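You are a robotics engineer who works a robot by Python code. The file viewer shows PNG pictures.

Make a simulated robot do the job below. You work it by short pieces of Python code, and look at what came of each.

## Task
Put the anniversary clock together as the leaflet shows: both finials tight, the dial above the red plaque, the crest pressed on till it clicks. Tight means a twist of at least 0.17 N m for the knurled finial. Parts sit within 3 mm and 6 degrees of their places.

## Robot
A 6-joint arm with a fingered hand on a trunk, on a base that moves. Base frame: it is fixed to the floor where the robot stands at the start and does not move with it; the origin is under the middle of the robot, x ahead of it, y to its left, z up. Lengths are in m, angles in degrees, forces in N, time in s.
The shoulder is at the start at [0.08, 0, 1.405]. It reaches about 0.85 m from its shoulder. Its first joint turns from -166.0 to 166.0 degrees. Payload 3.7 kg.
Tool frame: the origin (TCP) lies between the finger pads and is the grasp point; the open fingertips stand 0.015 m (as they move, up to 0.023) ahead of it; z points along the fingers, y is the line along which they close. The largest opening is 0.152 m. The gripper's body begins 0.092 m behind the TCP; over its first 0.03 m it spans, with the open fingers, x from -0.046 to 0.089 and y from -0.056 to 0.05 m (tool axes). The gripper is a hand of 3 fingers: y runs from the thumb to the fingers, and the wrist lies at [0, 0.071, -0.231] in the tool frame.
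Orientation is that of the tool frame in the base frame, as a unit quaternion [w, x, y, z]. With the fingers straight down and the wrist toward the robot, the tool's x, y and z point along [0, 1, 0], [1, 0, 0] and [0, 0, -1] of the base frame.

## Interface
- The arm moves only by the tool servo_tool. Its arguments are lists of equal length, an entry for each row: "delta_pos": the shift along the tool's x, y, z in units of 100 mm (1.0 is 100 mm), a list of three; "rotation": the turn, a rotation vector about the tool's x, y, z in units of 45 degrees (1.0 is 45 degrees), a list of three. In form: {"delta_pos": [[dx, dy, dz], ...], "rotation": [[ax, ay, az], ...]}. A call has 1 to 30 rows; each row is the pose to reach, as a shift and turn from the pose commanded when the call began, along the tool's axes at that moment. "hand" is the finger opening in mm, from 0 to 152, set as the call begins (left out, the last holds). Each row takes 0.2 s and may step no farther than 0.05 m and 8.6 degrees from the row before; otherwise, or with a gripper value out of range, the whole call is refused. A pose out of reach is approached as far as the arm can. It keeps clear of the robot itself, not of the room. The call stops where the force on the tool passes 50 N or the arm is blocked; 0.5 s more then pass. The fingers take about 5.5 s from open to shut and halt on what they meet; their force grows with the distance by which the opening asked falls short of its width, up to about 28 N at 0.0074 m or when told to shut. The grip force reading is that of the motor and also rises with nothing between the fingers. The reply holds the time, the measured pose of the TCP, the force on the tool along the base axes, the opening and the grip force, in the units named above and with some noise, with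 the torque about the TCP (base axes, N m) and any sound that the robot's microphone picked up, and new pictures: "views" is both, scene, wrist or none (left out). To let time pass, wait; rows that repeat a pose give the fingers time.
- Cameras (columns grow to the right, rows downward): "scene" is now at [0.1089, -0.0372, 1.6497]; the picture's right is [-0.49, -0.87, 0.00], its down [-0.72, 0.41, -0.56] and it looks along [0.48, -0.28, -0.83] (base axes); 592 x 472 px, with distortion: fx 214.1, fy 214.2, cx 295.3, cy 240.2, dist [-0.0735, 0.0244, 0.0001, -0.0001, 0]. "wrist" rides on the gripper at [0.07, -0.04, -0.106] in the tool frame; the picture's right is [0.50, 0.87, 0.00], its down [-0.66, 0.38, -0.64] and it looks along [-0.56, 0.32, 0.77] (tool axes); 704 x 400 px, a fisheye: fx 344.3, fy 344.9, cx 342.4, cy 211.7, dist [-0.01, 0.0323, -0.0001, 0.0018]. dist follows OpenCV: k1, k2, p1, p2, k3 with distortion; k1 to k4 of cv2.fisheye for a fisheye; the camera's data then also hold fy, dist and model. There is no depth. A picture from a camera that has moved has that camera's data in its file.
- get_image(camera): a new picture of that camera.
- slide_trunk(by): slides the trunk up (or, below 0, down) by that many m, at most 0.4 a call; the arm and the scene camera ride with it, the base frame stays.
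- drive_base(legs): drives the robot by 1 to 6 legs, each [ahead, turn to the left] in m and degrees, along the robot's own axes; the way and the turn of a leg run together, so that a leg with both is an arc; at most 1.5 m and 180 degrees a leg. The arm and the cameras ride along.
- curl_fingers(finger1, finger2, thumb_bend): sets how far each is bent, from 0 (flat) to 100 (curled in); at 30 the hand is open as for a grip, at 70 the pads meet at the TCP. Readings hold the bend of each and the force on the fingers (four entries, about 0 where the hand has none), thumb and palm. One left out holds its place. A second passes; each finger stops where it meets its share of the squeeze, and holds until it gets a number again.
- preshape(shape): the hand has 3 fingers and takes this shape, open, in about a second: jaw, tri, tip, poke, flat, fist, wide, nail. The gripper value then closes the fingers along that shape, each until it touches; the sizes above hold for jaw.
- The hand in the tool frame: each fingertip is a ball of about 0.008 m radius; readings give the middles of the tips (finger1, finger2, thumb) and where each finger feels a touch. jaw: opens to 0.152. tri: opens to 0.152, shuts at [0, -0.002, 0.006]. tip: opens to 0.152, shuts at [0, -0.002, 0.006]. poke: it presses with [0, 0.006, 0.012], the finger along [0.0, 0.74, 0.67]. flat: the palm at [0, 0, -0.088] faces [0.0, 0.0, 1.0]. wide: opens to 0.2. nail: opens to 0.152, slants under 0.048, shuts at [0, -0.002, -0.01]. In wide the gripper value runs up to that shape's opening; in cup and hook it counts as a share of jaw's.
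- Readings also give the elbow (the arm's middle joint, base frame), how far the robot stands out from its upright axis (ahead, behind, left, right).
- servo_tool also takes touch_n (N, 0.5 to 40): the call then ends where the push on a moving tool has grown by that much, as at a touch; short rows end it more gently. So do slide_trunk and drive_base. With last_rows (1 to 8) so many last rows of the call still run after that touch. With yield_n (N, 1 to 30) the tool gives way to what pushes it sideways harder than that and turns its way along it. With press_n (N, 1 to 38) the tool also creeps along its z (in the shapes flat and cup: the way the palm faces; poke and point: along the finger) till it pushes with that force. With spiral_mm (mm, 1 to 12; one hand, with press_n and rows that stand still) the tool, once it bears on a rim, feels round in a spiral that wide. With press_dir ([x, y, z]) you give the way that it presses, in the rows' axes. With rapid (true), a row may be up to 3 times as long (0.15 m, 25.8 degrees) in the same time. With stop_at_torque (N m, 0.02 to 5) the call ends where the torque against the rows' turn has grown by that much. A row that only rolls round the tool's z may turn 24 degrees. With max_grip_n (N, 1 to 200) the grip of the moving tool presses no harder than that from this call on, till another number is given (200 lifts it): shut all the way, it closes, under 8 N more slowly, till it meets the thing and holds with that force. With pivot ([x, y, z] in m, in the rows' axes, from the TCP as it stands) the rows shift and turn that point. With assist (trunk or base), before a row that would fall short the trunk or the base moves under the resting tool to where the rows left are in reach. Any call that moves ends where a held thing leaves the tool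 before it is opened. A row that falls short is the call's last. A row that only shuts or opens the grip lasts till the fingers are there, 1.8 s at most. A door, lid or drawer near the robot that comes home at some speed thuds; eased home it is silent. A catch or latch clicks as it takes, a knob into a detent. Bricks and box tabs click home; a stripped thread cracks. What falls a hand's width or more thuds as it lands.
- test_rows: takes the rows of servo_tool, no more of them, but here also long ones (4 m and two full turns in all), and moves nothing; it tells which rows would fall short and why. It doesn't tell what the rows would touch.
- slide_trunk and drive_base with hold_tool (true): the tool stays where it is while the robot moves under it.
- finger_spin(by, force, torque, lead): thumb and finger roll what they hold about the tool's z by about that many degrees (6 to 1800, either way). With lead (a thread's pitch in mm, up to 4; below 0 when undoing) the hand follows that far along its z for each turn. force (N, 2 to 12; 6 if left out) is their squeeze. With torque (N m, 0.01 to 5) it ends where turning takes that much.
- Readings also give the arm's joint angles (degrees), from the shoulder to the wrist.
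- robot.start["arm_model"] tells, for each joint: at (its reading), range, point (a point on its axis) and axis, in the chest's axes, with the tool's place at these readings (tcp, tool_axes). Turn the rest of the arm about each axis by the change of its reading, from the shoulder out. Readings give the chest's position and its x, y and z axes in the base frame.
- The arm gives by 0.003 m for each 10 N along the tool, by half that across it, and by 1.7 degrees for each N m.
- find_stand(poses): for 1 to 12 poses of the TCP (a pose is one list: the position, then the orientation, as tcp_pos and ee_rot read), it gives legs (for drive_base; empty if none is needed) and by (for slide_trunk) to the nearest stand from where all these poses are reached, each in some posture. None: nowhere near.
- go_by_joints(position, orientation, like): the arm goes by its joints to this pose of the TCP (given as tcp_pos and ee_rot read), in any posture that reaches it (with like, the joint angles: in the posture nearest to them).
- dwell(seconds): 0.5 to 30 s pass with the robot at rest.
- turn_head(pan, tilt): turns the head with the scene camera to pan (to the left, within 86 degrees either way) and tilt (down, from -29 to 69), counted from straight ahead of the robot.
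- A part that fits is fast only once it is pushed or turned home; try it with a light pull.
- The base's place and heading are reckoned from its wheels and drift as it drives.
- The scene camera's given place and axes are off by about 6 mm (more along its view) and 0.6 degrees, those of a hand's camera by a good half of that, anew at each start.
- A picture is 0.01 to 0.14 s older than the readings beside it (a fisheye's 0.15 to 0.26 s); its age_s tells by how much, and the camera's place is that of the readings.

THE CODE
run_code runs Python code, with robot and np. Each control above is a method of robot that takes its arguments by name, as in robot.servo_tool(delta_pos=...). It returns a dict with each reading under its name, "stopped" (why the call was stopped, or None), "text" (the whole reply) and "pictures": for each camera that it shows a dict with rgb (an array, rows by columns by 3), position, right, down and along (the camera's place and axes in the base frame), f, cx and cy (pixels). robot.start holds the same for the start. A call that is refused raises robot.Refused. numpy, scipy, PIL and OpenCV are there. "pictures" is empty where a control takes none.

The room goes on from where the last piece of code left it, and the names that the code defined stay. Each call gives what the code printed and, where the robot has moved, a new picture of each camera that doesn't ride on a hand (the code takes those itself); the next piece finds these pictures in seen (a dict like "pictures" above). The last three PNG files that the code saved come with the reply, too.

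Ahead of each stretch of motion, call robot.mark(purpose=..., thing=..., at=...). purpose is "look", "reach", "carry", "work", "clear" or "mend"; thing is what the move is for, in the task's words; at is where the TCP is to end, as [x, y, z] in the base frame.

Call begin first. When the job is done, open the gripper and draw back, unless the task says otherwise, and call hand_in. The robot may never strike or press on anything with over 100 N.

Request:
begin()

```text
The code runs in /workdir/runs/start0.
time_s: 0.0
tcp_pos: [0.5517, 0.2643, 1.0495]
ee_rot: [0.002, 0.707, 0.707, 0.005]
contact_force: [-0.3, 0.0, -0.3]
torque: [-0.01, -0.02, 0.0]
gripper_width: 0.1519
gripper_force: 0.0
shape: jaw
bend: [30.0, 30.0, 30.0]
finger forces: [0.0, 0.1, 0.0, 0.1, 0.1, 0.0]
fingertips: [[0.0738, 0.0415, 0.0062], [-0.0732, 0.042, 0.0055], [0.0008, -0.0838, 0.0059]]
joint angles: [-26.5, 78.2, 0.0, 0.6, 18.0, -113.4, 28.4]
elbow: [0.3847, 0.1528, 1.3704]
trunk travel left (down, up): [-0.766, 0.074]
robot x, y, heading: [-0.0022, -0.0055, 0.0]
stands out: [0.68, 0.268, 0.36, 0.304]
chest position: [0.0121, -0.0013, 1.4073]
chest axes: [[1.0, 0.0, -0.0083], [0.0, 1.0, 0.0002], [0.0083, -0.0002, 1.0]]
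head pan, tilt: [-29.5, 55.6]
at 0 s; pictures: scene
```

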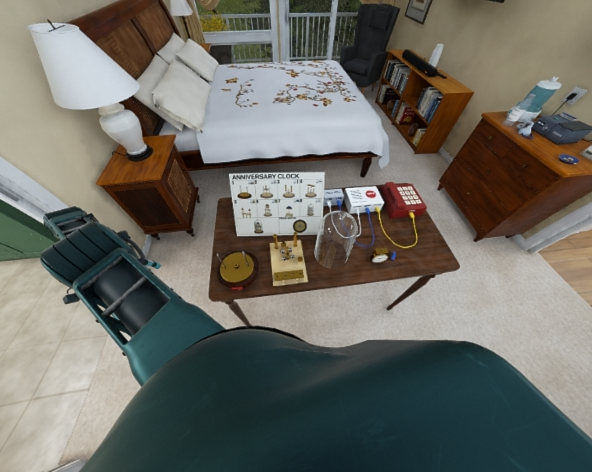

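```python
from PIL import Image
import cv2, json
print({k:v for k,v in robot.start.items() if k not in('pictures','text')})
r=robot.get_image(camera='scene')
p=r['pictures']['scene']
print({k:v for k,v in p.items() if k!='rgb'})
im=Image.fromarray(p['rgb'])
im.crop((200,160,470,310)).resize((1620,900),Image.LANCZOS).save('a.png')
r=robot.get_image(camera='wrist')
w=r['pictures']['wrist']
print({k:v for k,v in w.items() if k!='rgb'})
Image.fromarray(w['rgb']).save('b.png')
```

```text
{'stopped': None, 'time_s': 0.0, 'tcp_pos': [0.5517, 0.2643, 1.0495], 'ee_rot': [0.002, 0.707, 0.707, 0.005], 'contact_force': [-0.3, 0.0, -0.3], 'torque': [-0.01, -0.02, 0.0], 'gripper_width': 0.1519, 'gripper_force': 0.0, 'shape': 'jaw', 'bend': [30.0, 30.0, 30.0], 'finger forces': [0.0, 0.1, 0.0, 0.1, 0.1, 0.0], 'fingertips': [[0.0738, 0.0415, 0.0062], [-0.0732, 0.042, 0.0055], [0.0008, -0.0838, 0.0059]], 'joint angles': [-26.5, 78.2, 0.0, 0.6, 18.0, -113.4, 28.4], 'elbow': [0.3847, 0.1528, 1.3704], 'trunk travel left (down, up)': [-0.766, 0.074], 'robot x, y, heading': [-0.0022, -0.0055, 0.0], 'stands out': [0.68, 0.268, 0.36, 0.304], 'chest position': [0.0121, -0.0013, 1.4073], 'chest axes': [[1.0, 0.0, -0.0083], [0.0, 1.0, 0.0002], [0.0083, -0.0002, 1.0]], 'head pan, tilt': [-29.5, 55.6], 'arm_model': {'at': [-26.51, 78.22, 0.0, 0.56, 18.0, -113.43, 28.37], 'range': [[-164.0, 164.0], [-66.0, 124.0], [0.0, 0.0], [2.0, 147.0], [-164.0, 164.0], [-115.0, 55.0], [-172.0, 172.0]], 'point': [[0.0675, 0.0003, 0.0975], [0.0683, 0.0003, -0.0008], [0.1582, 0.045, -0.0209], [0.374, 0.1526, -0.0336], [0.4418, 0.1862, -0.0837], [0.5983, 0.2641, -0.1171], [0.5548, 0.2644, -0.1719]], 'axis': [[0.0083, -0.0002, -1.0], [0.4463, -0.8949, 0.0039], [0.0, 0.0, 0.0], [0.4463, -0.8949, 0.0039], [0.8794, 0.4378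, -0.1872], [0.3732, -0.8779, -0.2999], [-0.621, 0.0038, -0.7838]], 'slides': [False, False, False, False, False, False, False], 'tcp': [0.5341, 0.2654, -0.3495], 'tool_axes': [[-0.0009, 1.0, 0.0055], [0.9996, 0.0007, 0.0282], [0.0282, 0.0056, -0.9996]]}}
{'position': array([ 0.1089, -0.0372,  1.6497]), 'right': array([-0.493 , -0.87  ,  0.0039]), 'down': array([-0.7224,  0.4068, -0.5591]), 'along': array([ 0.4848, -0.2785, -0.8291]), 'f': 214.1, 'cx': 295.3, 'cy': 240.2, 'fy': 214.2, 'dist': array([-0.0735,  0.0244,  0.0001, -0.0001,  0.    ]), 'model': 'radial', 'age_s': 0.107}
{'position': array([0.5087, 0.3331, 1.1539]), 'right': array([0.8659, 0.5001, 0.0132]), 'down': array([ 0.3746, -0.6657,  0.6453]), 'along': array([ 0.3315, -0.5538, -0.7638]), 'f': 344.3, 'cx': 342.4, 'cy': 211.7, 'fy': 344.9, 'dist': array([-0.01  ,  0.0323, -0.0001,  0.0018]), 'model': 'fisheye', 'age_s': 0.166}
at 0 s; pictures: a.png, b.png
```

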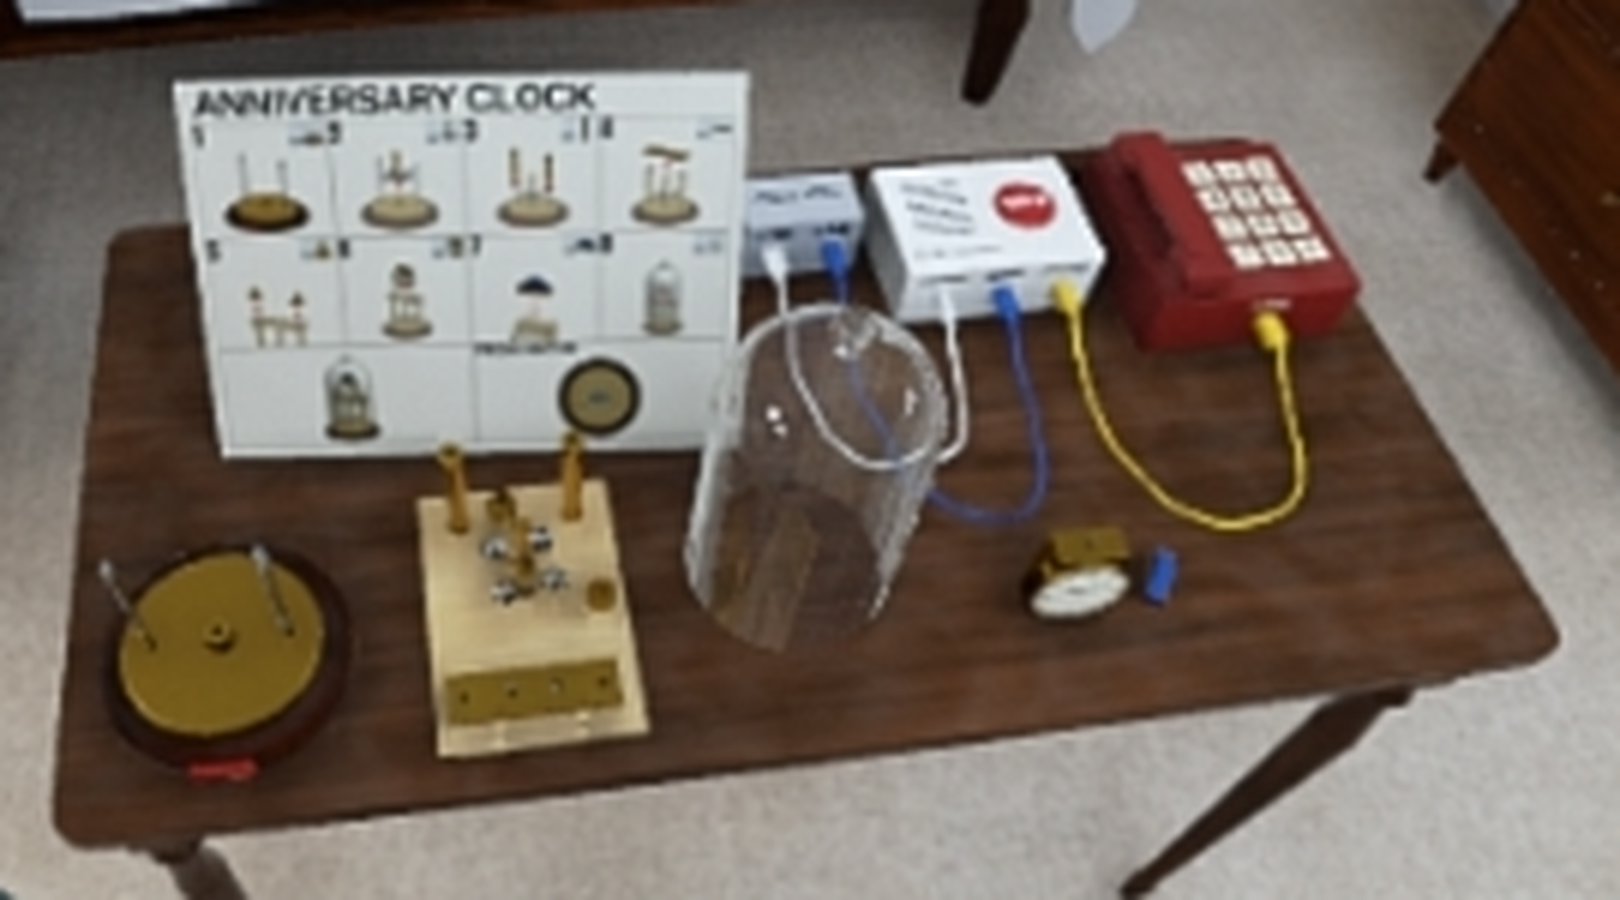

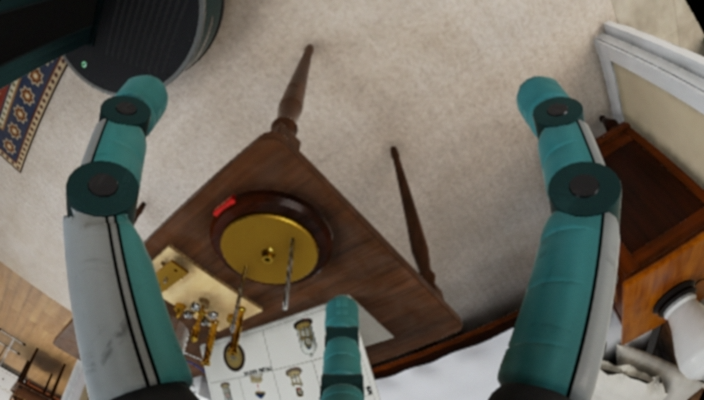

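```python
from scipy.spatial.transform import Rotation as Rot
def K(p): return np.array([[p['f'],0,p['cx']],[0,p.get('fy',p['f']),p['cy']],[0,0,1.]])
def Rc(p):
    M=np.array([p['right'],p['down'],p['along']],float)
    U,S,Vt=np.linalg.svd(M); return U@Vt
def ray(p,uv):
    uv=np.array(uv,float).reshape(-1,1,2)
    if p['model']=='fisheye': n=cv2.fisheye.undistortPoints(uv,K(p),np.array(p['dist'],float))
    else: n=cv2.undistortPointsIter(uv,K(p),np.array(p['dist'],float),None,None,(3,50,1e-9))
    n=n.reshape(-1,2); d=np.c_[n,np.ones(len(n))]@Rc(p)
    d/=np.linalg.norm(d,axis=1)[:,None]
    return d if len(d)>1 else d[0]
def proj(p,X):
    X=np.array(X,float).reshape(-1,3); c=(X-p['position'])@Rc(p).T
    if p['model']=='fisheye':
        r=np.hypot(c[:,0],c[:,1]); th=np.arctan2(r,c[:,2]); k=p['dist']
        td=th*(1+k[0]*th**2+k[1]*th**4+k[2]*th**6+k[3]*th**8); s=td/np.maximum(r,1e-12)
        uv=np.c_[p['f']*c[:,0]*s+p['cx'],p['fy']*c[:,1]*s+p['cy']]
    else:
        k=p['dist']; x=c[:,0]/c[:,2]; y=c[:,1]/c[:,2]; r2=x*x+y*y; g=1+k[0]*r2+k[1]*r2**2+k[4]*r2**3
        uv=np.c_[p['f']*(x*g+2*k[2]*x*y+k[3]*(r2+2*x*x))+p['cx'],p['fy']*(y*g+k[2]*(r2+2*y*y)+2*k[3]*x*y)+p['cy']]
    return uv if len(uv)>1 else uv[0]
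def onz(p,uv,z):
    d=ray(p,uv); o=np.array(p['position'])
    if d.ndim==1: return o+d*(z-o[2])/d[2]
    return o+d*((z-o[2])/d[:,2])[:,None]
def tri(obs):
    A=np.zeros((3,3));b=np.zeros(3);L=[]
    for p,uv in obs:
        d=ray(p,uv);M=np.eye(3)-np.outer(d,d);A+=M;b+=M@p['position'];L.append((M,p['position']))
    X=np.linalg.solve(A,b)
    return X,[round(float(np.linalg.norm(M@(X-o)))*1000,1) for M,o in L]
def snap(cam,n=6):
    ps=[robot.get_image(camera=cam)['pictures'][cam] for i in range(n)]
    q=dict(ps[-1]); q['rgb']=np.mean([x['rgb'].astype(float) for x in ps],0).round().astype(np.uint8)
    for k in('position','right','down','along'): q[k]=np.mean([x[k] for x in ps],0)
    return q
def zoom(p,box,s,name,grid=10,pts=None,gam=1.0):
    x0,y0,x1,y1=box
    a=p['rgb'][y0:y1,x0:x1]
    a=(255*(a/255.)**gam).astype(np.uint8)
    a=cv2.resize(a,None,fx=s,fy=s,interpolation=cv2.INTER_CUBIC).copy()
    if grid:
        for x in range((x0//grid+1)*grid,x1,grid):
            X=int((x-x0+.5)*s); cv2.line(a,(X,0),(X,8),(0,255,0),1); cv2.putText(a,str(x),(X-12,20),0,.38,(0,255,0),1)
            for y in range((y0//grid+1)*grid,y1,grid):
                cv2.circle(a,(X,int((y-y0+.5)*s)),1,(0,255,0),-1)
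        for y in range((y0//grid+1)*grid,y1,grid):
            Y=int((y-y0+.5)*s); cv2.line(a,(0,Y),(8,Y),(0,255,0),1); cv2.putText(a,str(y),(10,Y+4),0,.38,(0,255,0),1)
    if pts is not None:
        for u,v in np.array(pts).reshape(-1,2):
            cv2.circle(a,(int((u-x0+.5)*s),int((v-y0+.5)*s)),2,(255,0,255),-1)
    Image.fromarray(a).save(name)
np.set_printoptions(precision=4,suppress=True,linewidth=150)
S0=snap('scene',10); W0=snap('wrist',10)
zoom(S0,(200,225,320,305),12,'a.png')
zoom(W0,(140,120,380,400),4,'b.png',20)
zoom(S0,(225,168,330,242),14,'c.png',0)
print(robot.get_image(camera='scene')['text'])
```

```text
taken
at 0 s; pictures: a.png, b.png, c.png
```

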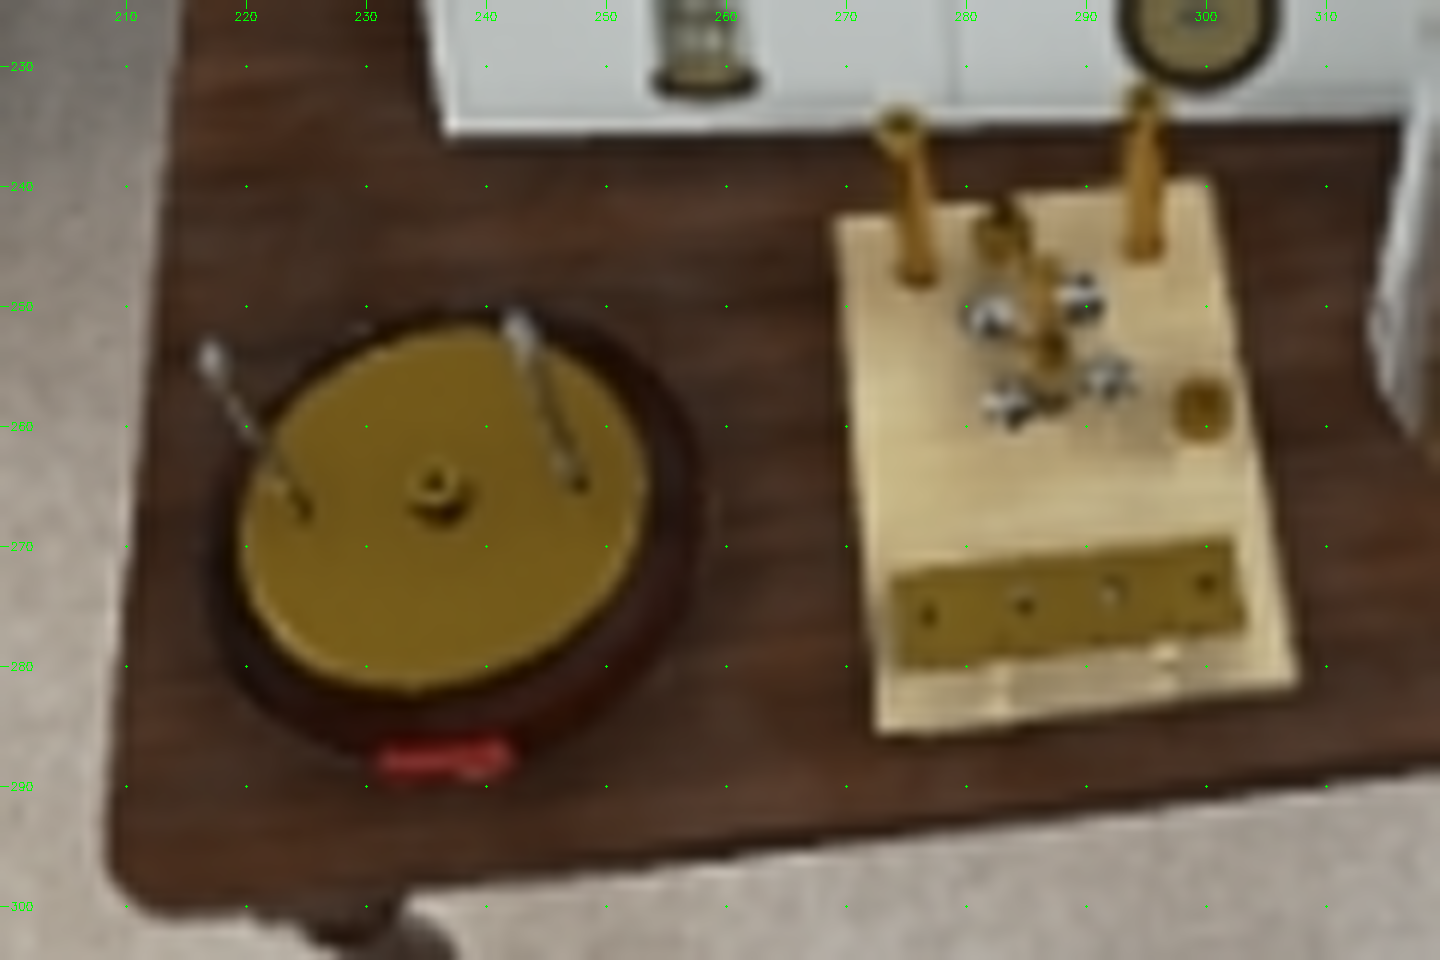

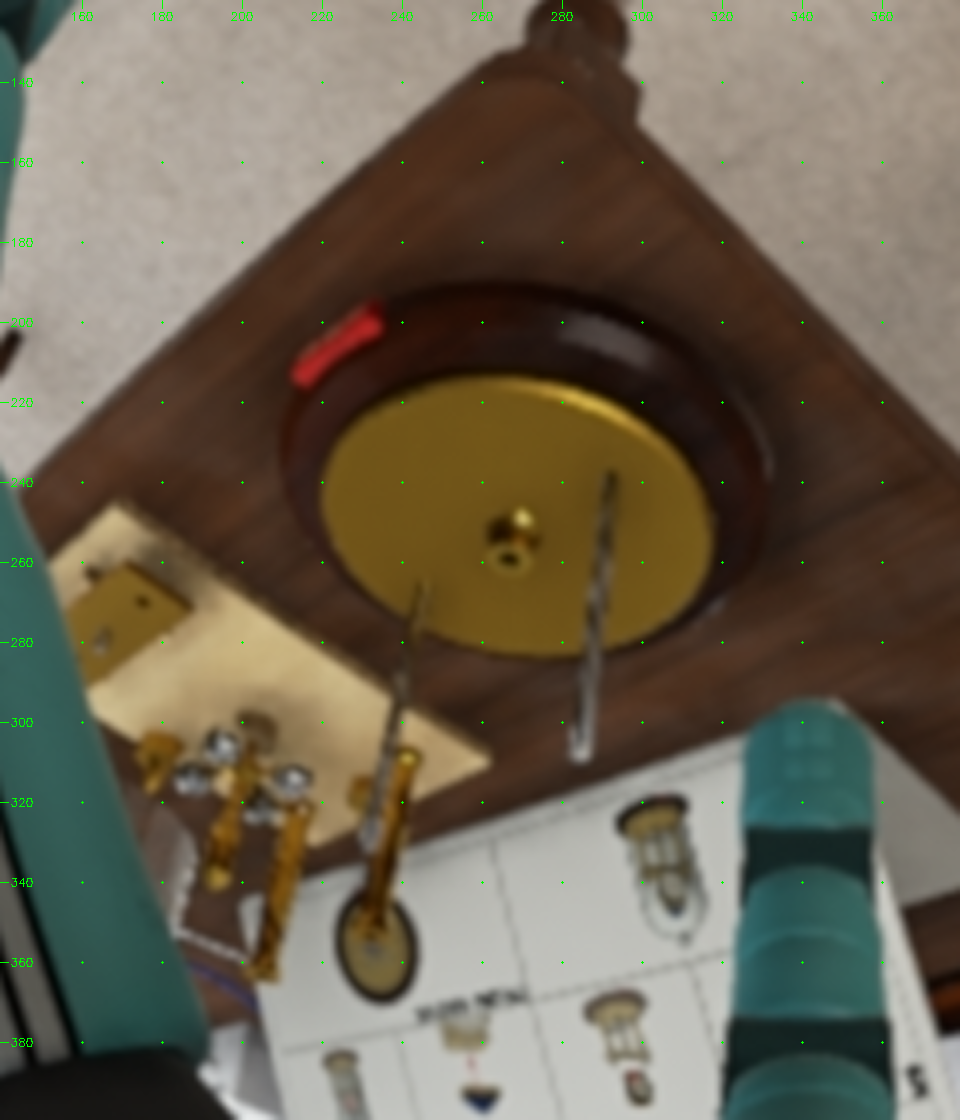

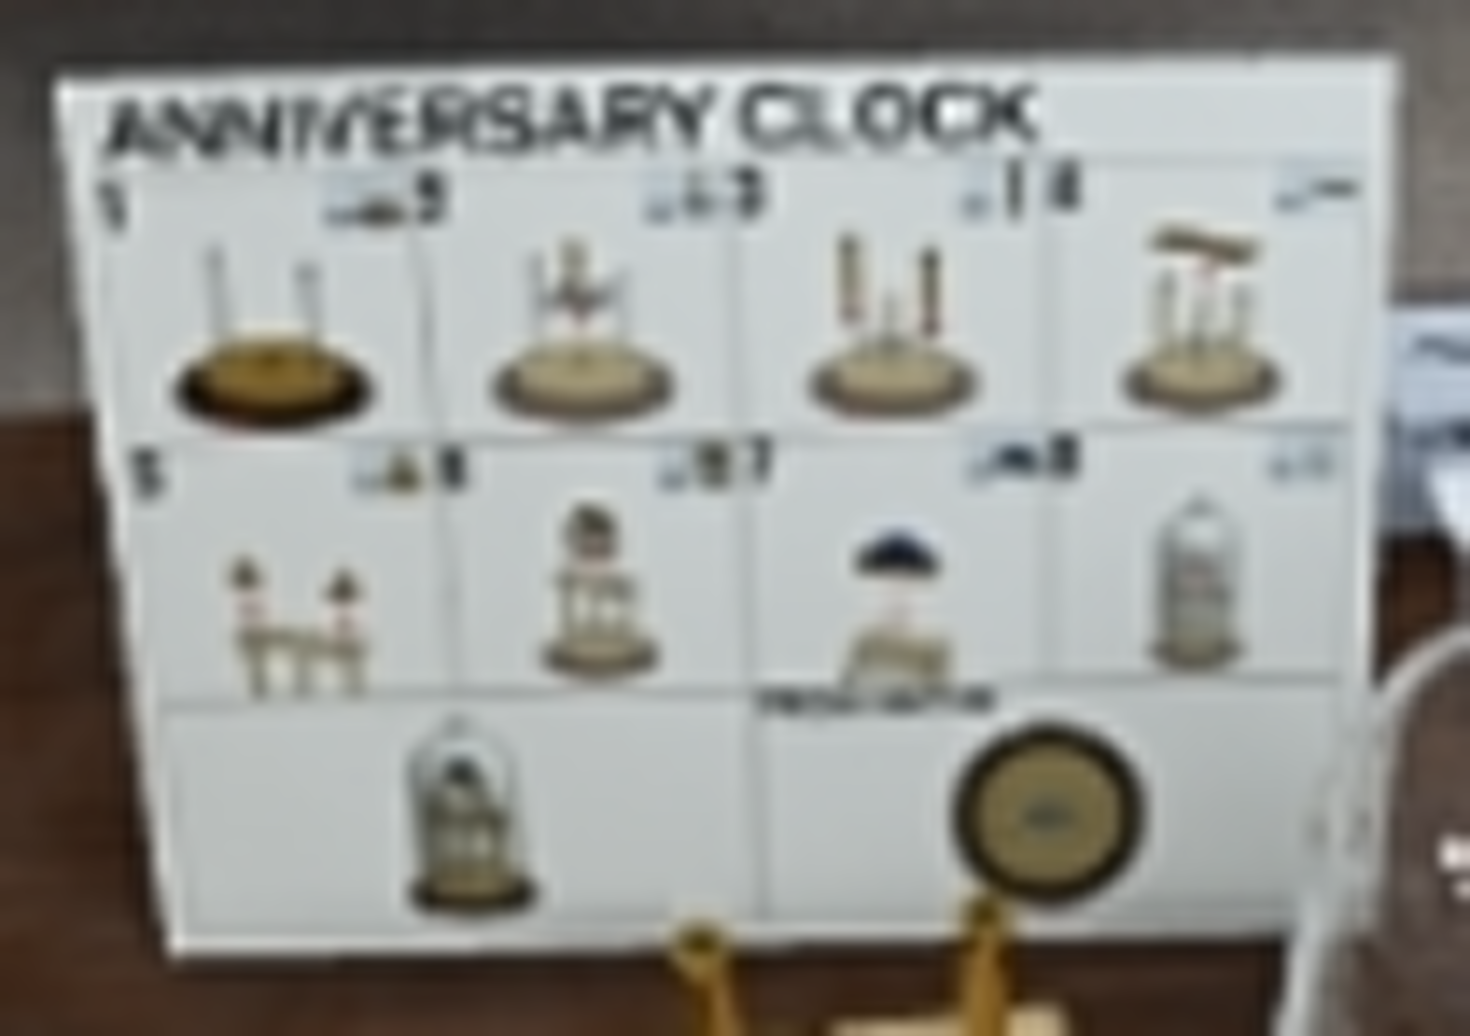

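```python
for n,a,b in [('cup',(235.7,264.5),(266.8,259)),('rodL top',(217,254),(284.5,308)),('rodL bot',(225,267.3),(292.5,238)),('rodR top',(242.4,251.3),(231.5,331)),('rodR bot',(247.8,265),(245.5,265.5)),('plaque',(236.5,287.8),(224,206)),('tray FL',(272.5,285.5),(168.5,245.5)),('tray BL',(269,242.6),(262.5,310)),('plate hole',(276.8,275.7),(175,269.8)),('colL top',(274.5,235),(232.5,352)),('colL bot',(276,247.5),(241,308)),('colR top',(294.8,233),(205.3,362.5)),('leaf BL',(236.5,235.8),(349,294))]:
    print(n,*tri([(S0,a),(W0,b)]))
```

```text
cup [ 0.5995 -0.0262  0.8352] [1.6, 1.6]
rodL top [0.6178 0.0198 0.9368] [0.7, 0.7]
rodL bot [0.6174 0.0194 0.8234] [0.8, 0.8]
rodR top [ 0.58   -0.0713  0.9368] [1.3, 1.3]
rodR bot [ 0.5795 -0.0713  0.8225] [1.2, 1.2]
plaque [0.5152 0.0103 0.805 ] [0.1, 0.1]
tray FL [ 0.4537 -0.1261  0.7975] [0.4, 0.4]
tray BL [ 0.6533 -0.2065  0.8004] [1.3, 1.3]
plate hole [ 0.4771 -0.1596  0.8146] [0.8, 0.8]
colL top [ 0.6162 -0.2254  0.8943] [1.8, 1.8]
colL bot [ 0.6144 -0.2236  0.7997] [0.0, 0.0]
colR top [ 0.5824 -0.3068  0.8955] [1.2, 1.2]
leaf BL [ 0.7707 -0.0858  0.7951] [1.6, 1.6]
at 0 s; pictures: none, as the robot has not moved
```

```python
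zoom(S0,(305,200,410,280),13,'a.png')
zoom(S0,(362,240,404,270),30,'b.png',5,gam=0.7)
for n,uv,z in [('mov',(380,256),0.82),('crest',(393.5,256),0.8),('dome c',(330,254),0.79),('pend',(287.5,258),0.8),('finA',(299.7,259),0.81),('finB',(283,244.5),0.81),('plate',(288.5,274.5),0.815),('tFL',(208.5,301),.79),('tFR',(460,267),.79),('tBL',(218,198),.79)]:
    print(n,onz(S0,uv,z))
```

```text
mov [ 0.3319 -0.6064  0.82  ]
crest [ 0.3055 -0.6759  0.8   ]
dome c [ 0.465  -0.4285  0.79  ]
pend [ 0.5385 -0.2438  0.8   ]
finA [ 0.5022 -0.2864  0.81  ]
finB [ 0.6071 -0.2573  0.81  ]
plate [ 0.4583 -0.2057  0.815 ]
tFL [0.5244 0.1341 0.79  ]
tFR [ 0.1058 -0.9186  0.79  ]
tBL [ 1.0762 -0.0871  0.79  ]
at 0 s; pictures: a.png, b.png
```

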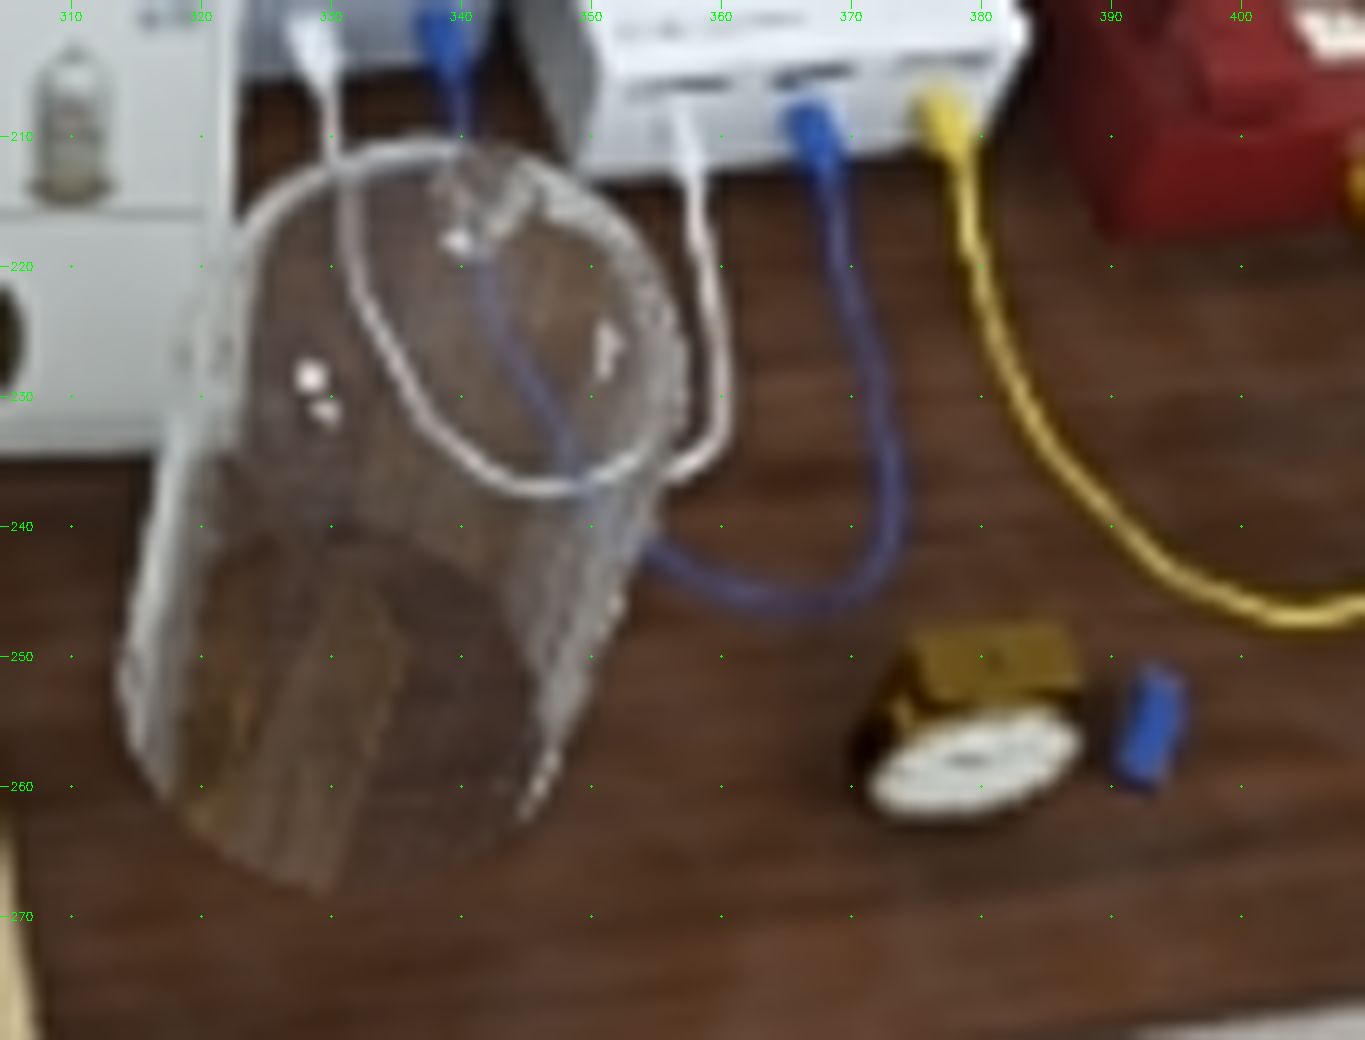

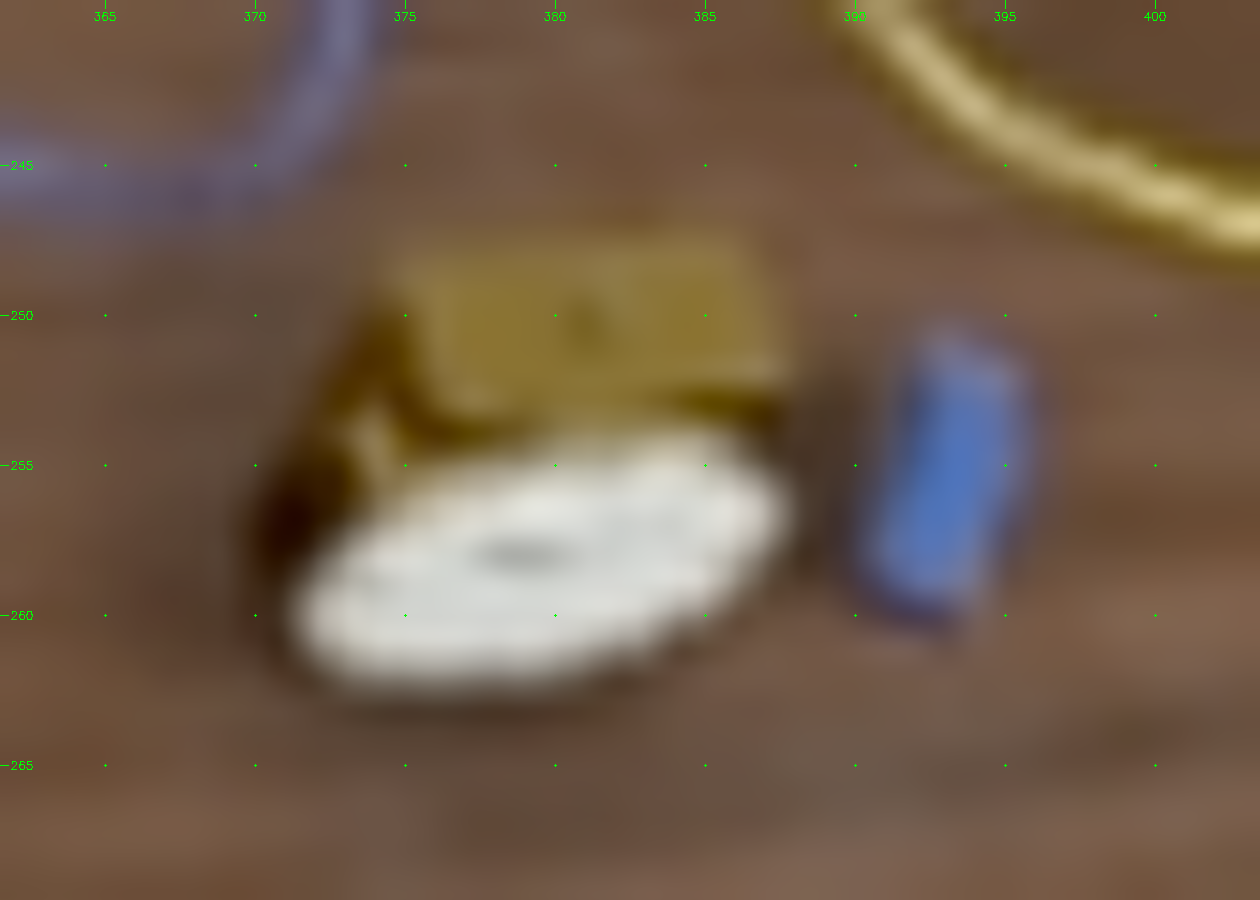

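```python
from scipy.optimize import least_squares
AM=robot.start['arm_model']
def fk(q,full=False):
    R=np.eye(3);t=np.zeros(3);P=[]
    for i in range(7):
        a=np.array(AM['axis'][i]);pt=np.array(AM['point'][i])
        P.append(R@pt+t)
        if np.linalg.norm(a)<.5: continue
        Ri=Rot.from_rotvec(a/np.linalg.norm(a)*np.radians(q[i]-AM['at'][i])).as_matrix()
        t=R@(pt-Ri@pt)+t;R=R@Ri
    o=(R@np.array(AM['tcp'])+t,R@np.array(AM['tool_axes']).T)
    return o+(P,) if full else o
def Rpsi(psi):
    c,s=np.cos(np.radians(psi)),np.sin(np.radians(psi))
    return np.array([[-s,c,0],[c,s,0],[0,0,-1.]]).T
def quat(R):
    x,y,z,w=Rot.from_matrix(R).as_quat();return [float(w),float(x),float(y),float(z)]
def Rq(q): return Rot.from_quat([q[1],q[2],q[3],q[0]]).as_matrix()
idx=[0,1,3,4,5,6];lo=np.array(AM['range'])[idx,0];hi=np.array(AM['range'])[idx,1]
def ik(p,R,chest,q0,hd=0):
    Rb=Rot.from_euler('z',hd,degrees=True).as_matrix()
    pl=Rb.T@(np.array(p)-chest);Rl=Rb.T@R
    def f(x):
        q=np.zeros(7);q[idx]=x;a,b=fk(q)
        return np.r_[(a-pl)*1000,np.degrees(Rot.from_matrix(b.T@Rl).as_rotvec())*3]
    s=least_squares(f,np.clip(q0,lo+.1,hi-.1),bounds=(lo,hi),max_nfev=40)
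    return s.x,np.linalg.norm(s.fun)
q0=np.array(AM['at'])[idx]
import time;t0=time.time()
for dz in(0,-.15,-.3):
  for nm,P in [('base',[.6,-.026,.95]),('tray',[.58,-.26,.82])]:
    print(dz,nm);q=q0.copy()
    for psi in range(-30,211,30):
        q,e=ik(P,Rpsi(psi),np.array([.012,0,1.407+dz]),q+np.array([0,0,5,0,0,0]))
        print('   ',psi,q.round(0),round(e,1))
print(time.time()-t0)
```

```text
0 base
    -30 [   6.   62.   14.   16. -110.   25.] 11.1
    0 [   3.   63.   14.   -2. -113.   -3.] 14.8
    30 [  -1.   62.   14.  -19. -109.  -30.] 9.4
    60 [  -4.   54.   31.  -34. -107.  -60.] 0.0
    90 [ -5.  42.  55. -40. -99. -91.] 0.0
    120 [  -4.   34.   70.  -35.  -86. -119.] 0.0
    150 [  -1.   29.   79.  -20.  -75. -150.] 0.0
    180 [   0.   27.   82.   -7.  -70. -172.] 27.7
    210 [  -5.   25.   82.  -13.  -65. -172.] 111.4
0 tray
    -30 [ 28.  52.  14.   1. -87.   2.] 73.6
    0 [ 25.  52.  14. -16. -85. -21.] 70.2
    30 [ 23.  51.  14. -31. -77. -42.] 59.2
    60 [ 21.  50.  14. -42. -66. -62.] 42.8
    90 [ 21.  49.  14. -48. -51. -84.] 24.1
    120 [  23.   48.   14.  -43.  -34. -113.] 7.9
    150 [  27.   49.   10.   -6.  -20. -172.] 0.9
    180 [  22.   50.    2.  -25.   -9. -172.] 58.8
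    210 [  34.   49.   13. -132.   48.  -92.] 21.0
-0.15 base
    -30 [   5.   80.    2.   18. -115.   31.] 34.7
    0 [   3.   80.    2.   -2. -115.   -4.] 48.2
    30 [  -0.   80.    2.  -21. -115.  -37.] 29.4
    60 [  -4.   81.    2.  -34. -111.  -61.] 24.9
    90 [ -5.  80.   2. -40. -99. -86.] 44.8
    120 [  -4.   81.    2.  -37.  -85. -113.] 65.8
    150 [  -1.   81.    2.  -23.  -73. -145.] 82.3
    180 [   0.   82.    2.   -7.  -68. -172.] 91.7
    210 [  -5.   80.    2.  -15.  -66. -172.] 139.4
-0.15 tray
    -30 [  28.   65.   14.    1. -110.    2.] 34.6
    0 [  25.   65.   14.  -17. -107.  -25.] 30.8
    30 [ 22.  65.  14. -31. -99. -51.] 18.4
    60 [ 20.  62.  17. -40. -88. -76.] 0.0
    90 [  21.   46.   53.  -37.  -84. -112.] 0.0
    120 [  23.   39.   66.  -24.  -73. -143.] 0.0
    150 [  26.   36.   71.   -6.  -68. -172.] 12.6
    180 [  21.   36.   68.  -12.  -64. -172.] 97.2
    210 [  14.   62.    2.  -36.  -32. -172.] 156.3
-0.3 base
    -30 [   4.   93.    2.   22. -115.   46.] 98.5
    0 [   3.   92.    2.   -3. -115.   -6.] 120.1
    30 [   1.   94.    2.  -26. -115.  -52.] 90.3
    60 [  -2.   95.    2.  -38. -115.  -76.] 45.4
    90 [  -4.   95.    2.  -42. -110.  -97.] 45.9
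    120 [  -4.   96.    2.  -36.  -97. -122.] 66.2
    150 [  -1.   97.    2.  -20.  -87. -151.] 81.5
    180 [   1.   97.    2.   -6.  -83. -172.] 91.9
    210 [  -2.   97.    2.   -7.  -82. -172.] 145.3
-0.3 tray
    -30 [  28.   83.    2.    1. -115.    3.] 35.3
    0 [  25.   83.    2.  -18. -115.  -30.] 21.4
    30 [  22.   80.   11.  -34. -114.  -59.] 0.0
    60 [  20.   61.   52.  -44. -114.  -99.] 0.0
    90 [  21.   54.   69.  -38. -104. -127.] 0.0
    120 [  23.   49.   80.  -23.  -95. -153.] 0.0
    150 [  27.   47.   85.   -4.  -92. -172.] 19.2
    180 [  30.   46.   88.    9.  -93. -172.] 99.7
    210 [  34.   45.   94.   26.  -99. -172.] 177.2
1.0553083419799805
at 0 s; pictures: none, as the robot has not moved
```

```python
TH=-22.3
U=np.array([np.cos(np.radians(TH)),np.sin(np.radians(TH)),0]);V=np.array([-U[1],U[0],0]);Z=np.array([0,0,1.])
keys=[('base38',[.6,-.026,.90],38),('rodL38',[.618,.02,1.05],38),('rodL38lo',[.618,.02,.91],38),('colL',[.616,-.225,.88],38),('finB',[.607,-.257,.81],38),('plate-22',[.458,-.206,.815],-22),('plate158',[.458,-.206,.815],158),('pl-22',[.6,-.026,.92],-22),('pl158',[.6,-.026,.92],158),('mov-22',[.335,-.606,.83],-22),('mov158',[.335,-.606,.83],158),('top-22',[.6,-.026,1.02],-22),('top158',[.6,-.026,1.02],158),('crest40',[.305,-.676,.8],40),('crest220',[.305,-.676,.8],220),('dome',[.465,-.43,1.06],90),('domeup',[.6,-.026,1.3],90)]
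def best(P,psi,ch,hd):
    o=[]
    for j7 in(-120,0,120):
        q,e=ik(P,Rpsi(psi),ch,np.array([0,50,60,0,-90,j7]),hd)
        if e<.5 and q[2]>20:o.append(q)
    return o
for u,v,hd in[(.125,-.1,-30),(.125,-.14,-30)]:
    b=u*U+v*V;print(u,v,hd,b)
    for n,P,psi in keys:
        ok=[dz for dz in(.07,0,-.05,-.1,-.15,-.2,-.25,-.3) if best(P,psi,b+np.array([.012,0,1.407+dz]),hd)]
        print('  ',n,ok)
print(robot.find_stand(poses=[list(P)+quat(Rpsi(psi)) for n,P,psi in keys if n in('rodL38','finB','pl-22','mov-22','crest40')])['text'])
```

```text
0.125 -0.1 -30 [ 0.0777 -0.14    0.    ]
   base38 []
   rodL38 []
   rodL38lo []
   colL [0]
   finB [-0.05]
   plate-22 [0.07]
   plate158 [0.07, 0, -0.05, -0.1, -0.15, -0.2, -0.25]
   pl-22 []
   pl158 [0.07, 0, -0.05, -0.1, -0.15, -0.2]
   mov-22 [-0.05]
   mov158 [0.07, 0, -0.05, -0.1, -0.15, -0.2, -0.25, -0.3]
   top-22 []
   top158 [0.07, 0, -0.05, -0.1]
   crest40 [-0.05, -0.1, -0.15, -0.2, -0.25, -0.3]
   crest220 [-0.15, -0.2]
   dome [0.07, 0]
   domeup []
0.125 -0.14 -30 [ 0.0625 -0.177   0.    ]
   base38 []
   rodL38 []
   rodL38lo []
   colL []
   finB []
   plate-22 [0.07]
   plate158 [0.07, 0, -0.05, -0.1, -0.15, -0.2, -0.25]
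   pl-22 []
   pl158 [0.07, 0, -0.05, -0.1, -0.15, -0.2, -0.25]
   mov-22 []
   mov158 [0.07, 0, -0.05, -0.1, -0.15, -0.2, -0.25]
   top-22 []
   top158 [0.07, 0, -0.05, -0.1, -0.15]
   crest40 [-0.05, -0.1, -0.15, -0.2, -0.25, -0.3]
   crest220 [-0.1, -0.15]
   dome [0.07]
   domeup []
legs: None
by: None
at 0 s; pictures: scene
```

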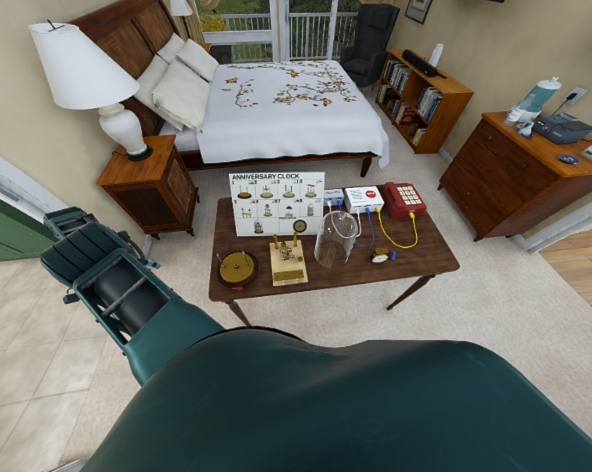

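```python
Wt=np.array(AM['tool_axes'])@(np.array(AM['point'][5])-np.array(AM['tcp']));print(Wt)
def wrap(a): return (a+180)%360-180
AX=[np.array(a)/max(np.linalg.norm(a),1e-9) for a in AM['axis']];PT=np.array(AM['point']);AT=np.array(AM['at'])
def rv(a,d): return Rot.from_rotvec(a*np.radians(d)).as_matrix()
def ang(a,p,q):
    p=p-a*(a@p);q=q-a*(a@q);return np.degrees(np.arctan2(a@np.cross(p,q),p@q))
def aik(P,R,ch,hd,flip=False):
    Rb=rv(Z,hd);pl=Rb.T@(np.array(P)-ch);Rl=Rb.T@R;w=pl+Rl@Wt-PT[1]
    a=PT[3]-PT[1];b=PT[5]-PT[3];la,lb=np.linalg.norm(a),np.linalg.norm(b)
    c=(w@w-la*la-lb*lb)/(2*la*lb)
    if c>1: return None
    d4=np.degrees(np.arccos(c))-ang(AX[3],a,b);w0=a+rv(AX[3],d4)@b
    d1=ang(AX[0],a,w);w1=rv(AX[0],-d1)@w;d2=ang(AX[1],w0,w1)
    R3=rv(AX[0],d1)@rv(AX[1],d2+d4);Q=R3.T@Rl@np.array(AM['tool_axes'])
    t=Q@AX[6];b0=ang(AX[5],AX[4],AX[6]);bb=np.degrees(np.arccos(np.clip(t@AX[4],-1,1)))*(1 if flip else -1)
    d6=bb-b0;d5=ang(AX[4],rv(AX[5],d6)@AX[6],t);Q2=(rv(AX[4],d5)@rv(AX[5],d6)).T@Q;d7=ang(AX[6],AX[5],Q2@AX[5])
    return wrap(AT[idx]+np.array([d1,d2,d4,d5,d6,d7]))
def okq(q,m=2): return q is not None and (q>lo+m).all() and (q<hi-m).all() and q[2]>22
print(aik([.6,-.026,.95],Rpsi(120),np.array([.012,0,1.407]),0))
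pts=[('base',[.6,-.026,.90]),('rodLhi',[.618,.02,1.05]),('rodRhi',[.58,-.07,1.05]),('finB',[.607,-.257,.81]),('colR',[.582,-.307,.88]),('plate',[.458,-.206,.815]),('mov',[.335,-.606,.83]),('crest',[.305,-.676,.8]),('top',[.6,-.026,1.02]),('dome',[.465,-.43,1.06]),('domeup',[.6,-.026,1.3])]
def rng(l):
    o=[];
    for x in l:
        if o and x-o[-1][1]<=4:o[-1][1]=x
        else:o.append([x,x])
    return o
def table(u,v,hd,dzs):
    b=u*U+v*V;print('stance',u,v,hd,b)
    for n,P in pts:
        print('  ',n,[(dz,rng([psi for psi in range(-40,320,4) if okq(aik(P,Rpsi(psi),b+np.array([.012,0,1.407+dz]),hd))])) for dz in dzs])
table(0,0,0,[.07,-.05,-.15]);table(.1,-.1,-30,[.07,-.05,-.15])
```

```text
[-0.0001  0.0707 -0.2305]
[  -4.1584   34.3813   70.2491  -35.4136  -85.945  -119.408 ]
stance 0 0 0 [0. 0. 0.]
   base [(0.07, [[112, 168], [184, 244]]), (-0.05, [[56, 168], [188, 300]]), (-0.15, [[92, 164], [192, 264]])]
   rodLhi [(0.07, [[68, 172], [192, 296]]), (-0.05, [[104, 168], [196, 260]]), (-0.15, [[128, 164], [200, 236]])]
   rodRhi [(0.07, [[72, 160], [184, 272]]), (-0.05, [[104, 156], [188, 240]]), (-0.15, [])]
   finB [(0.07, []), (-0.05, [[144, 148], [160, 164]]), (-0.15, [[88, 144], [164, 220]])]
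   colR [(0.07, []), (-0.05, [[92, 140], [156, 204]]), (-0.15, [[64, 136], [160, 232]])]
   plate [(0.07, [[72, 144], [160, 232]]), (-0.05, [[32, 140], [160, 272]]), (-0.15, [[68, 140], [164, 236]])]
   mov [(0.07, []), (-0.05, []), (-0.15, [])]
   crest [(0.07, []), (-0.05, []), (-0.15, [])]
   top [(0.07, [[56, 168], [188, 300]]), (-0.05, [[96, 164], [192, 256]]), (-0.15, [[124, 160], [196, 228]])]
   dome [(0.07, [[48, 120], [144, 216]]), (-0.05, [[28, 120], [144, 236]]), (-0.15, [[56, 116], [148, 208]])]
   domeup [(0.07, []), (-0.05, []), (-0.15, [])]
stance 0.1 -0.1 -30 [ 0.0546 -0.1305  0.    ]
   base [(0.07, [[108, 188], [204, 284]]), (-0.05, [[88, 184], [208, 304]]), (-0.15, [[120, 184], [212, 272]])]
   rodLhi [(0.07, [[-40, -32], [72, 188], [212, 316]]), (-0.05, [[128, 188], [216, 276]]), (-0.15, [[160, 184], [220, 244]])]
   rodRhi [(0.07, [[104, 180], [204, 280]]), (-0.05, [[140, 176], [208, 244]]), (-0.15, [])]
   finB [(0.07, [[160, 164], [176, 176]]), (-0.05, [[64, 160], [180, 276]]), (-0.15, [[68, 160], [180, 272]])]
   colR [(0.07, [[76, 156], [172, 252]]), (-0.05, [[56, 152], [172, 272]]), (-0.15, [[84, 148], [176, 240]])]
   plate [(0.07, [[-40, 168], [180, 316]]), (-0.05, [[76, 164], [184, 272]]), (-0.15, [[104, 160], [184, 244]])]
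   mov [(0.07, [[72, 108], [120, 156]]), (-0.05, [[-4, 104], [124, 236]]), (-0.15, [[20, 104], [128, 208]])]
   crest [(0.07, []), (-0.05, [[52, 100], [116, 168]]), (-0.15, [[8, 100], [120, 212]])]
   top [(0.07, [[88, 184], [208, 304]]), (-0.05, [[124, 184], [212, 268]]), (-0.15, [[168, 180], [216, 228]])]
   dome [(0.07, [[64, 128], [156, 220]]), (-0.05, [[116, 124], [160, 168]]), (-0.15, [])]
   domeup [(0.07, []), (-0.05, []), (-0.15, [])]
at 0 s; pictures: none, as the robot has not moved
```

```python
table(.06,-.13,-25,[.07,0,-.07,-.15]);table(.07,-.19,-25,[.07,0,-.07,-.15]);table(.03,-.17,-25,[.07,0,-.07,-.15])
```

```text
stance 0.06 -0.13 -25 [ 0.0062 -0.143   0.    ]
   base [(0.07, [[148, 188], [204, 244]]), (0, [[112, 188], [204, 280]]), (-0.07, [[88, 184], [208, 304]]), (-0.15, [[104, 184], [208, 288]])]
   rodLhi [(0.07, [[112, 188], [212, 284]]), (0, [[96, 188], [212, 300]]), (-0.07, [[108, 188], [212, 292]]), (-0.15, [[128, 184], [216, 272]])]
   rodRhi [(0.07, [[88, 180], [204, 296]]), (0, [[108, 180], [204, 272]]), (-0.07, [[128, 176], [208, 256]]), (-0.15, [[168, 172], [212, 216]])]
   finB [(0.07, []), (0, [[132, 164], [180, 208]]), (-0.07, [[92, 160], [180, 252]]), (-0.15, [[60, 160], [180, 284]])]
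   colR [(0.07, [[112, 156], [172, 216]]), (0, [[72, 156], [176, 256]]), (-0.07, [[44, 156], [176, 288]]), (-0.15, [[76, 152], [176, 256]])]
   plate [(0.07, [[48, 168], [184, 300]]), (0, [[44, 168], [184, 304]]), (-0.07, [[76, 164], [184, 272]]), (-0.15, [[100, 164], [188, 252]])]
   mov [(0.07, [[96, 116], [128, 144]]), (0, [[40, 112], [128, 200]]), (-0.07, [[4, 112], [132, 236]]), (-0.15, [[20, 108], [132, 220]])]
   crest [(0.07, []), (0, []), (-0.07, [[56, 104], [124, 176]]), (-0.15, [[20, 104], [124, 208]])]
   top [(0.07, [[92, 184], [208, 300]]), (0, [[88, 184], [208, 304]]), (-0.07, [[112, 184], [208, 280]]), (-0.15, [[132, 180], [212, 260]])]
   dome [(0.07, [[60, 132], [160, 232]]), (0, [[80, 132], [160, 212]]), (-0.07, [[112, 128], [164, 180]]), (-0.15, [])]
   domeup [(0.07, [[156, 176], [216, 240]]), (0, []), (-0.07, []), (-0.15, [])]
stance 0.07 -0.19 -25 [-0.0073 -0.2024  0.    ]
   base [(0.07, []), (0, [[144, 192], [212, 260]]), (-0.07, [[120, 192], [212, 284]]), (-0.15, [[100, 188], [212, 304]])]
   rodLhi [(0.07, [[148, 196], [216, 260]]), (0, [[132, 192], [216, 280]]), (-0.07, [[124, 192], [216, 288]]), (-0.15, [[120, 192], [220, 288]])]
   rodRhi [(0.07, [[84, 188], [208, 312]]), (0, [[104, 184], [212, 292]]), (-0.07, [[124, 184], [212, 272]]), (-0.15, [[144, 180], [216, 252]])]
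   finB [(0.07, []), (0, [[148, 172], [184, 208]]), (-0.07, [[104, 168], [188, 252]]), (-0.15, [[72, 168], [188, 284]])]
   colR [(0.07, [[120, 164], [180, 224]]), (0, [[80, 164], [180, 260]]), (-0.07, [[52, 160], [184, 292]]), (-0.15, [[80, 160], [184, 264]])]
   plate [(0.07, [[72, 176], [192, 296]]), (0, [[-40, -40], [48, 176], [192, 316]]), (-0.07, [[84, 172], [192, 284]]), (-0.15, [[104, 172], [196, 260]])]
   mov [(0.07, [[60, 120], [132, 192]]), (0, [[12, 116], [136, 240]]), (-0.07, [[12, 116], [136, 240]]), (-0.15, [[40, 112], [136, 212]])]
   crest [(0.07, []), (0, [[60, 112], [124, 176]]), (-0.07, [[20, 108], [128, 216]]), (-0.15, [[4, 108], [128, 232]])]
   top [(0.07, [[124, 192], [212, 276]]), (0, [[104, 188], [212, 296]]), (-0.07, [[92, 188], [216, 308]]), (-0.15, [[120, 188], [216, 280]])]
   dome [(0.07, [[72, 140], [164, 236]]), (0, [[92, 140], [168, 216]]), (-0.07, []), (-0.15, [])]
   domeup [(0.07, [[136, 184], [216, 268]]), (0, [[148, 184], [220, 256]]), (-0.07, [[156, 184], [220, 248]]), (-0.15, [[144, 184], [220, 260]])]
stance 0.03 -0.17 -25 [-0.0368 -0.1687  0.    ]
   base [(0.07, []), (0, [[156, 188], [204, 240]]), (-0.07, [[128, 188], [208, 268]]), (-0.15, [[108, 184], [208, 284]])]
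   rodLhi [(0.07, [[156, 192], [212, 244]]), (0, [[140, 188], [212, 264]]), (-0.07, [[128, 188], [212, 272]]), (-0.15, [[128, 188], [216, 272]])]
   rodRhi [(0.07, [[96, 184], [204, 292]]), (0, [[80, 180], [204, 308]]), (-0.07, [[108, 180], [208, 276]]), (-0.15, [[128, 176], [208, 260]])]
   finB [(0.07, []), (0, []), (-0.07, [[128, 164], [184, 220]]), (-0.15, [[96, 164], [184, 252]])]
   colR [(0.07, []), (0, [[108, 160], [176, 232]]), (-0.07, [[80, 160], [180, 260]]), (-0.15, [[56, 156], [180, 280]])]
   plate [(0.07, [[92, 172], [184, 264]]), (0, [[-40, -28], [24, 172], [188, 316]]), (-0.07, [[72, 168], [188, 284]]), (-0.15, [[96, 168], [192, 260]])]
   mov [(0.07, [[108, 120], [132, 144]]), (0, [[48, 116], [136, 204]]), (-0.07, [[12, 116], [136, 240]]), (-0.15, [[24, 116], [136, 228]])]
   crest [(0.07, []), (0, []), (-0.07, [[56, 112], [128, 184]]), (-0.15, [[24, 108], [128, 216]])]
   top [(0.07, [[136, 188], [208, 260]]), (0, [[116, 188], [208, 280]]), (-0.07, [[104, 184], [208, 292]]), (-0.15, [[100, 184], [212, 296]])]
   dome [(0.07, [[60, 140], [164, 244]]), (0, [[80, 136], [164, 224]]), (-0.07, [[104, 136], [168, 200]]), (-0.15, [])]
   domeup [(0.07, [[116, 180], [212, 280]]), (0, [[120, 180], [212, 272]]), (-0.07, [[124, 180], [216, 268]]), (-0.15, [[156, 180], [212, 240]])]
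at 0 s; pictures: none, as the robot has not moved
```

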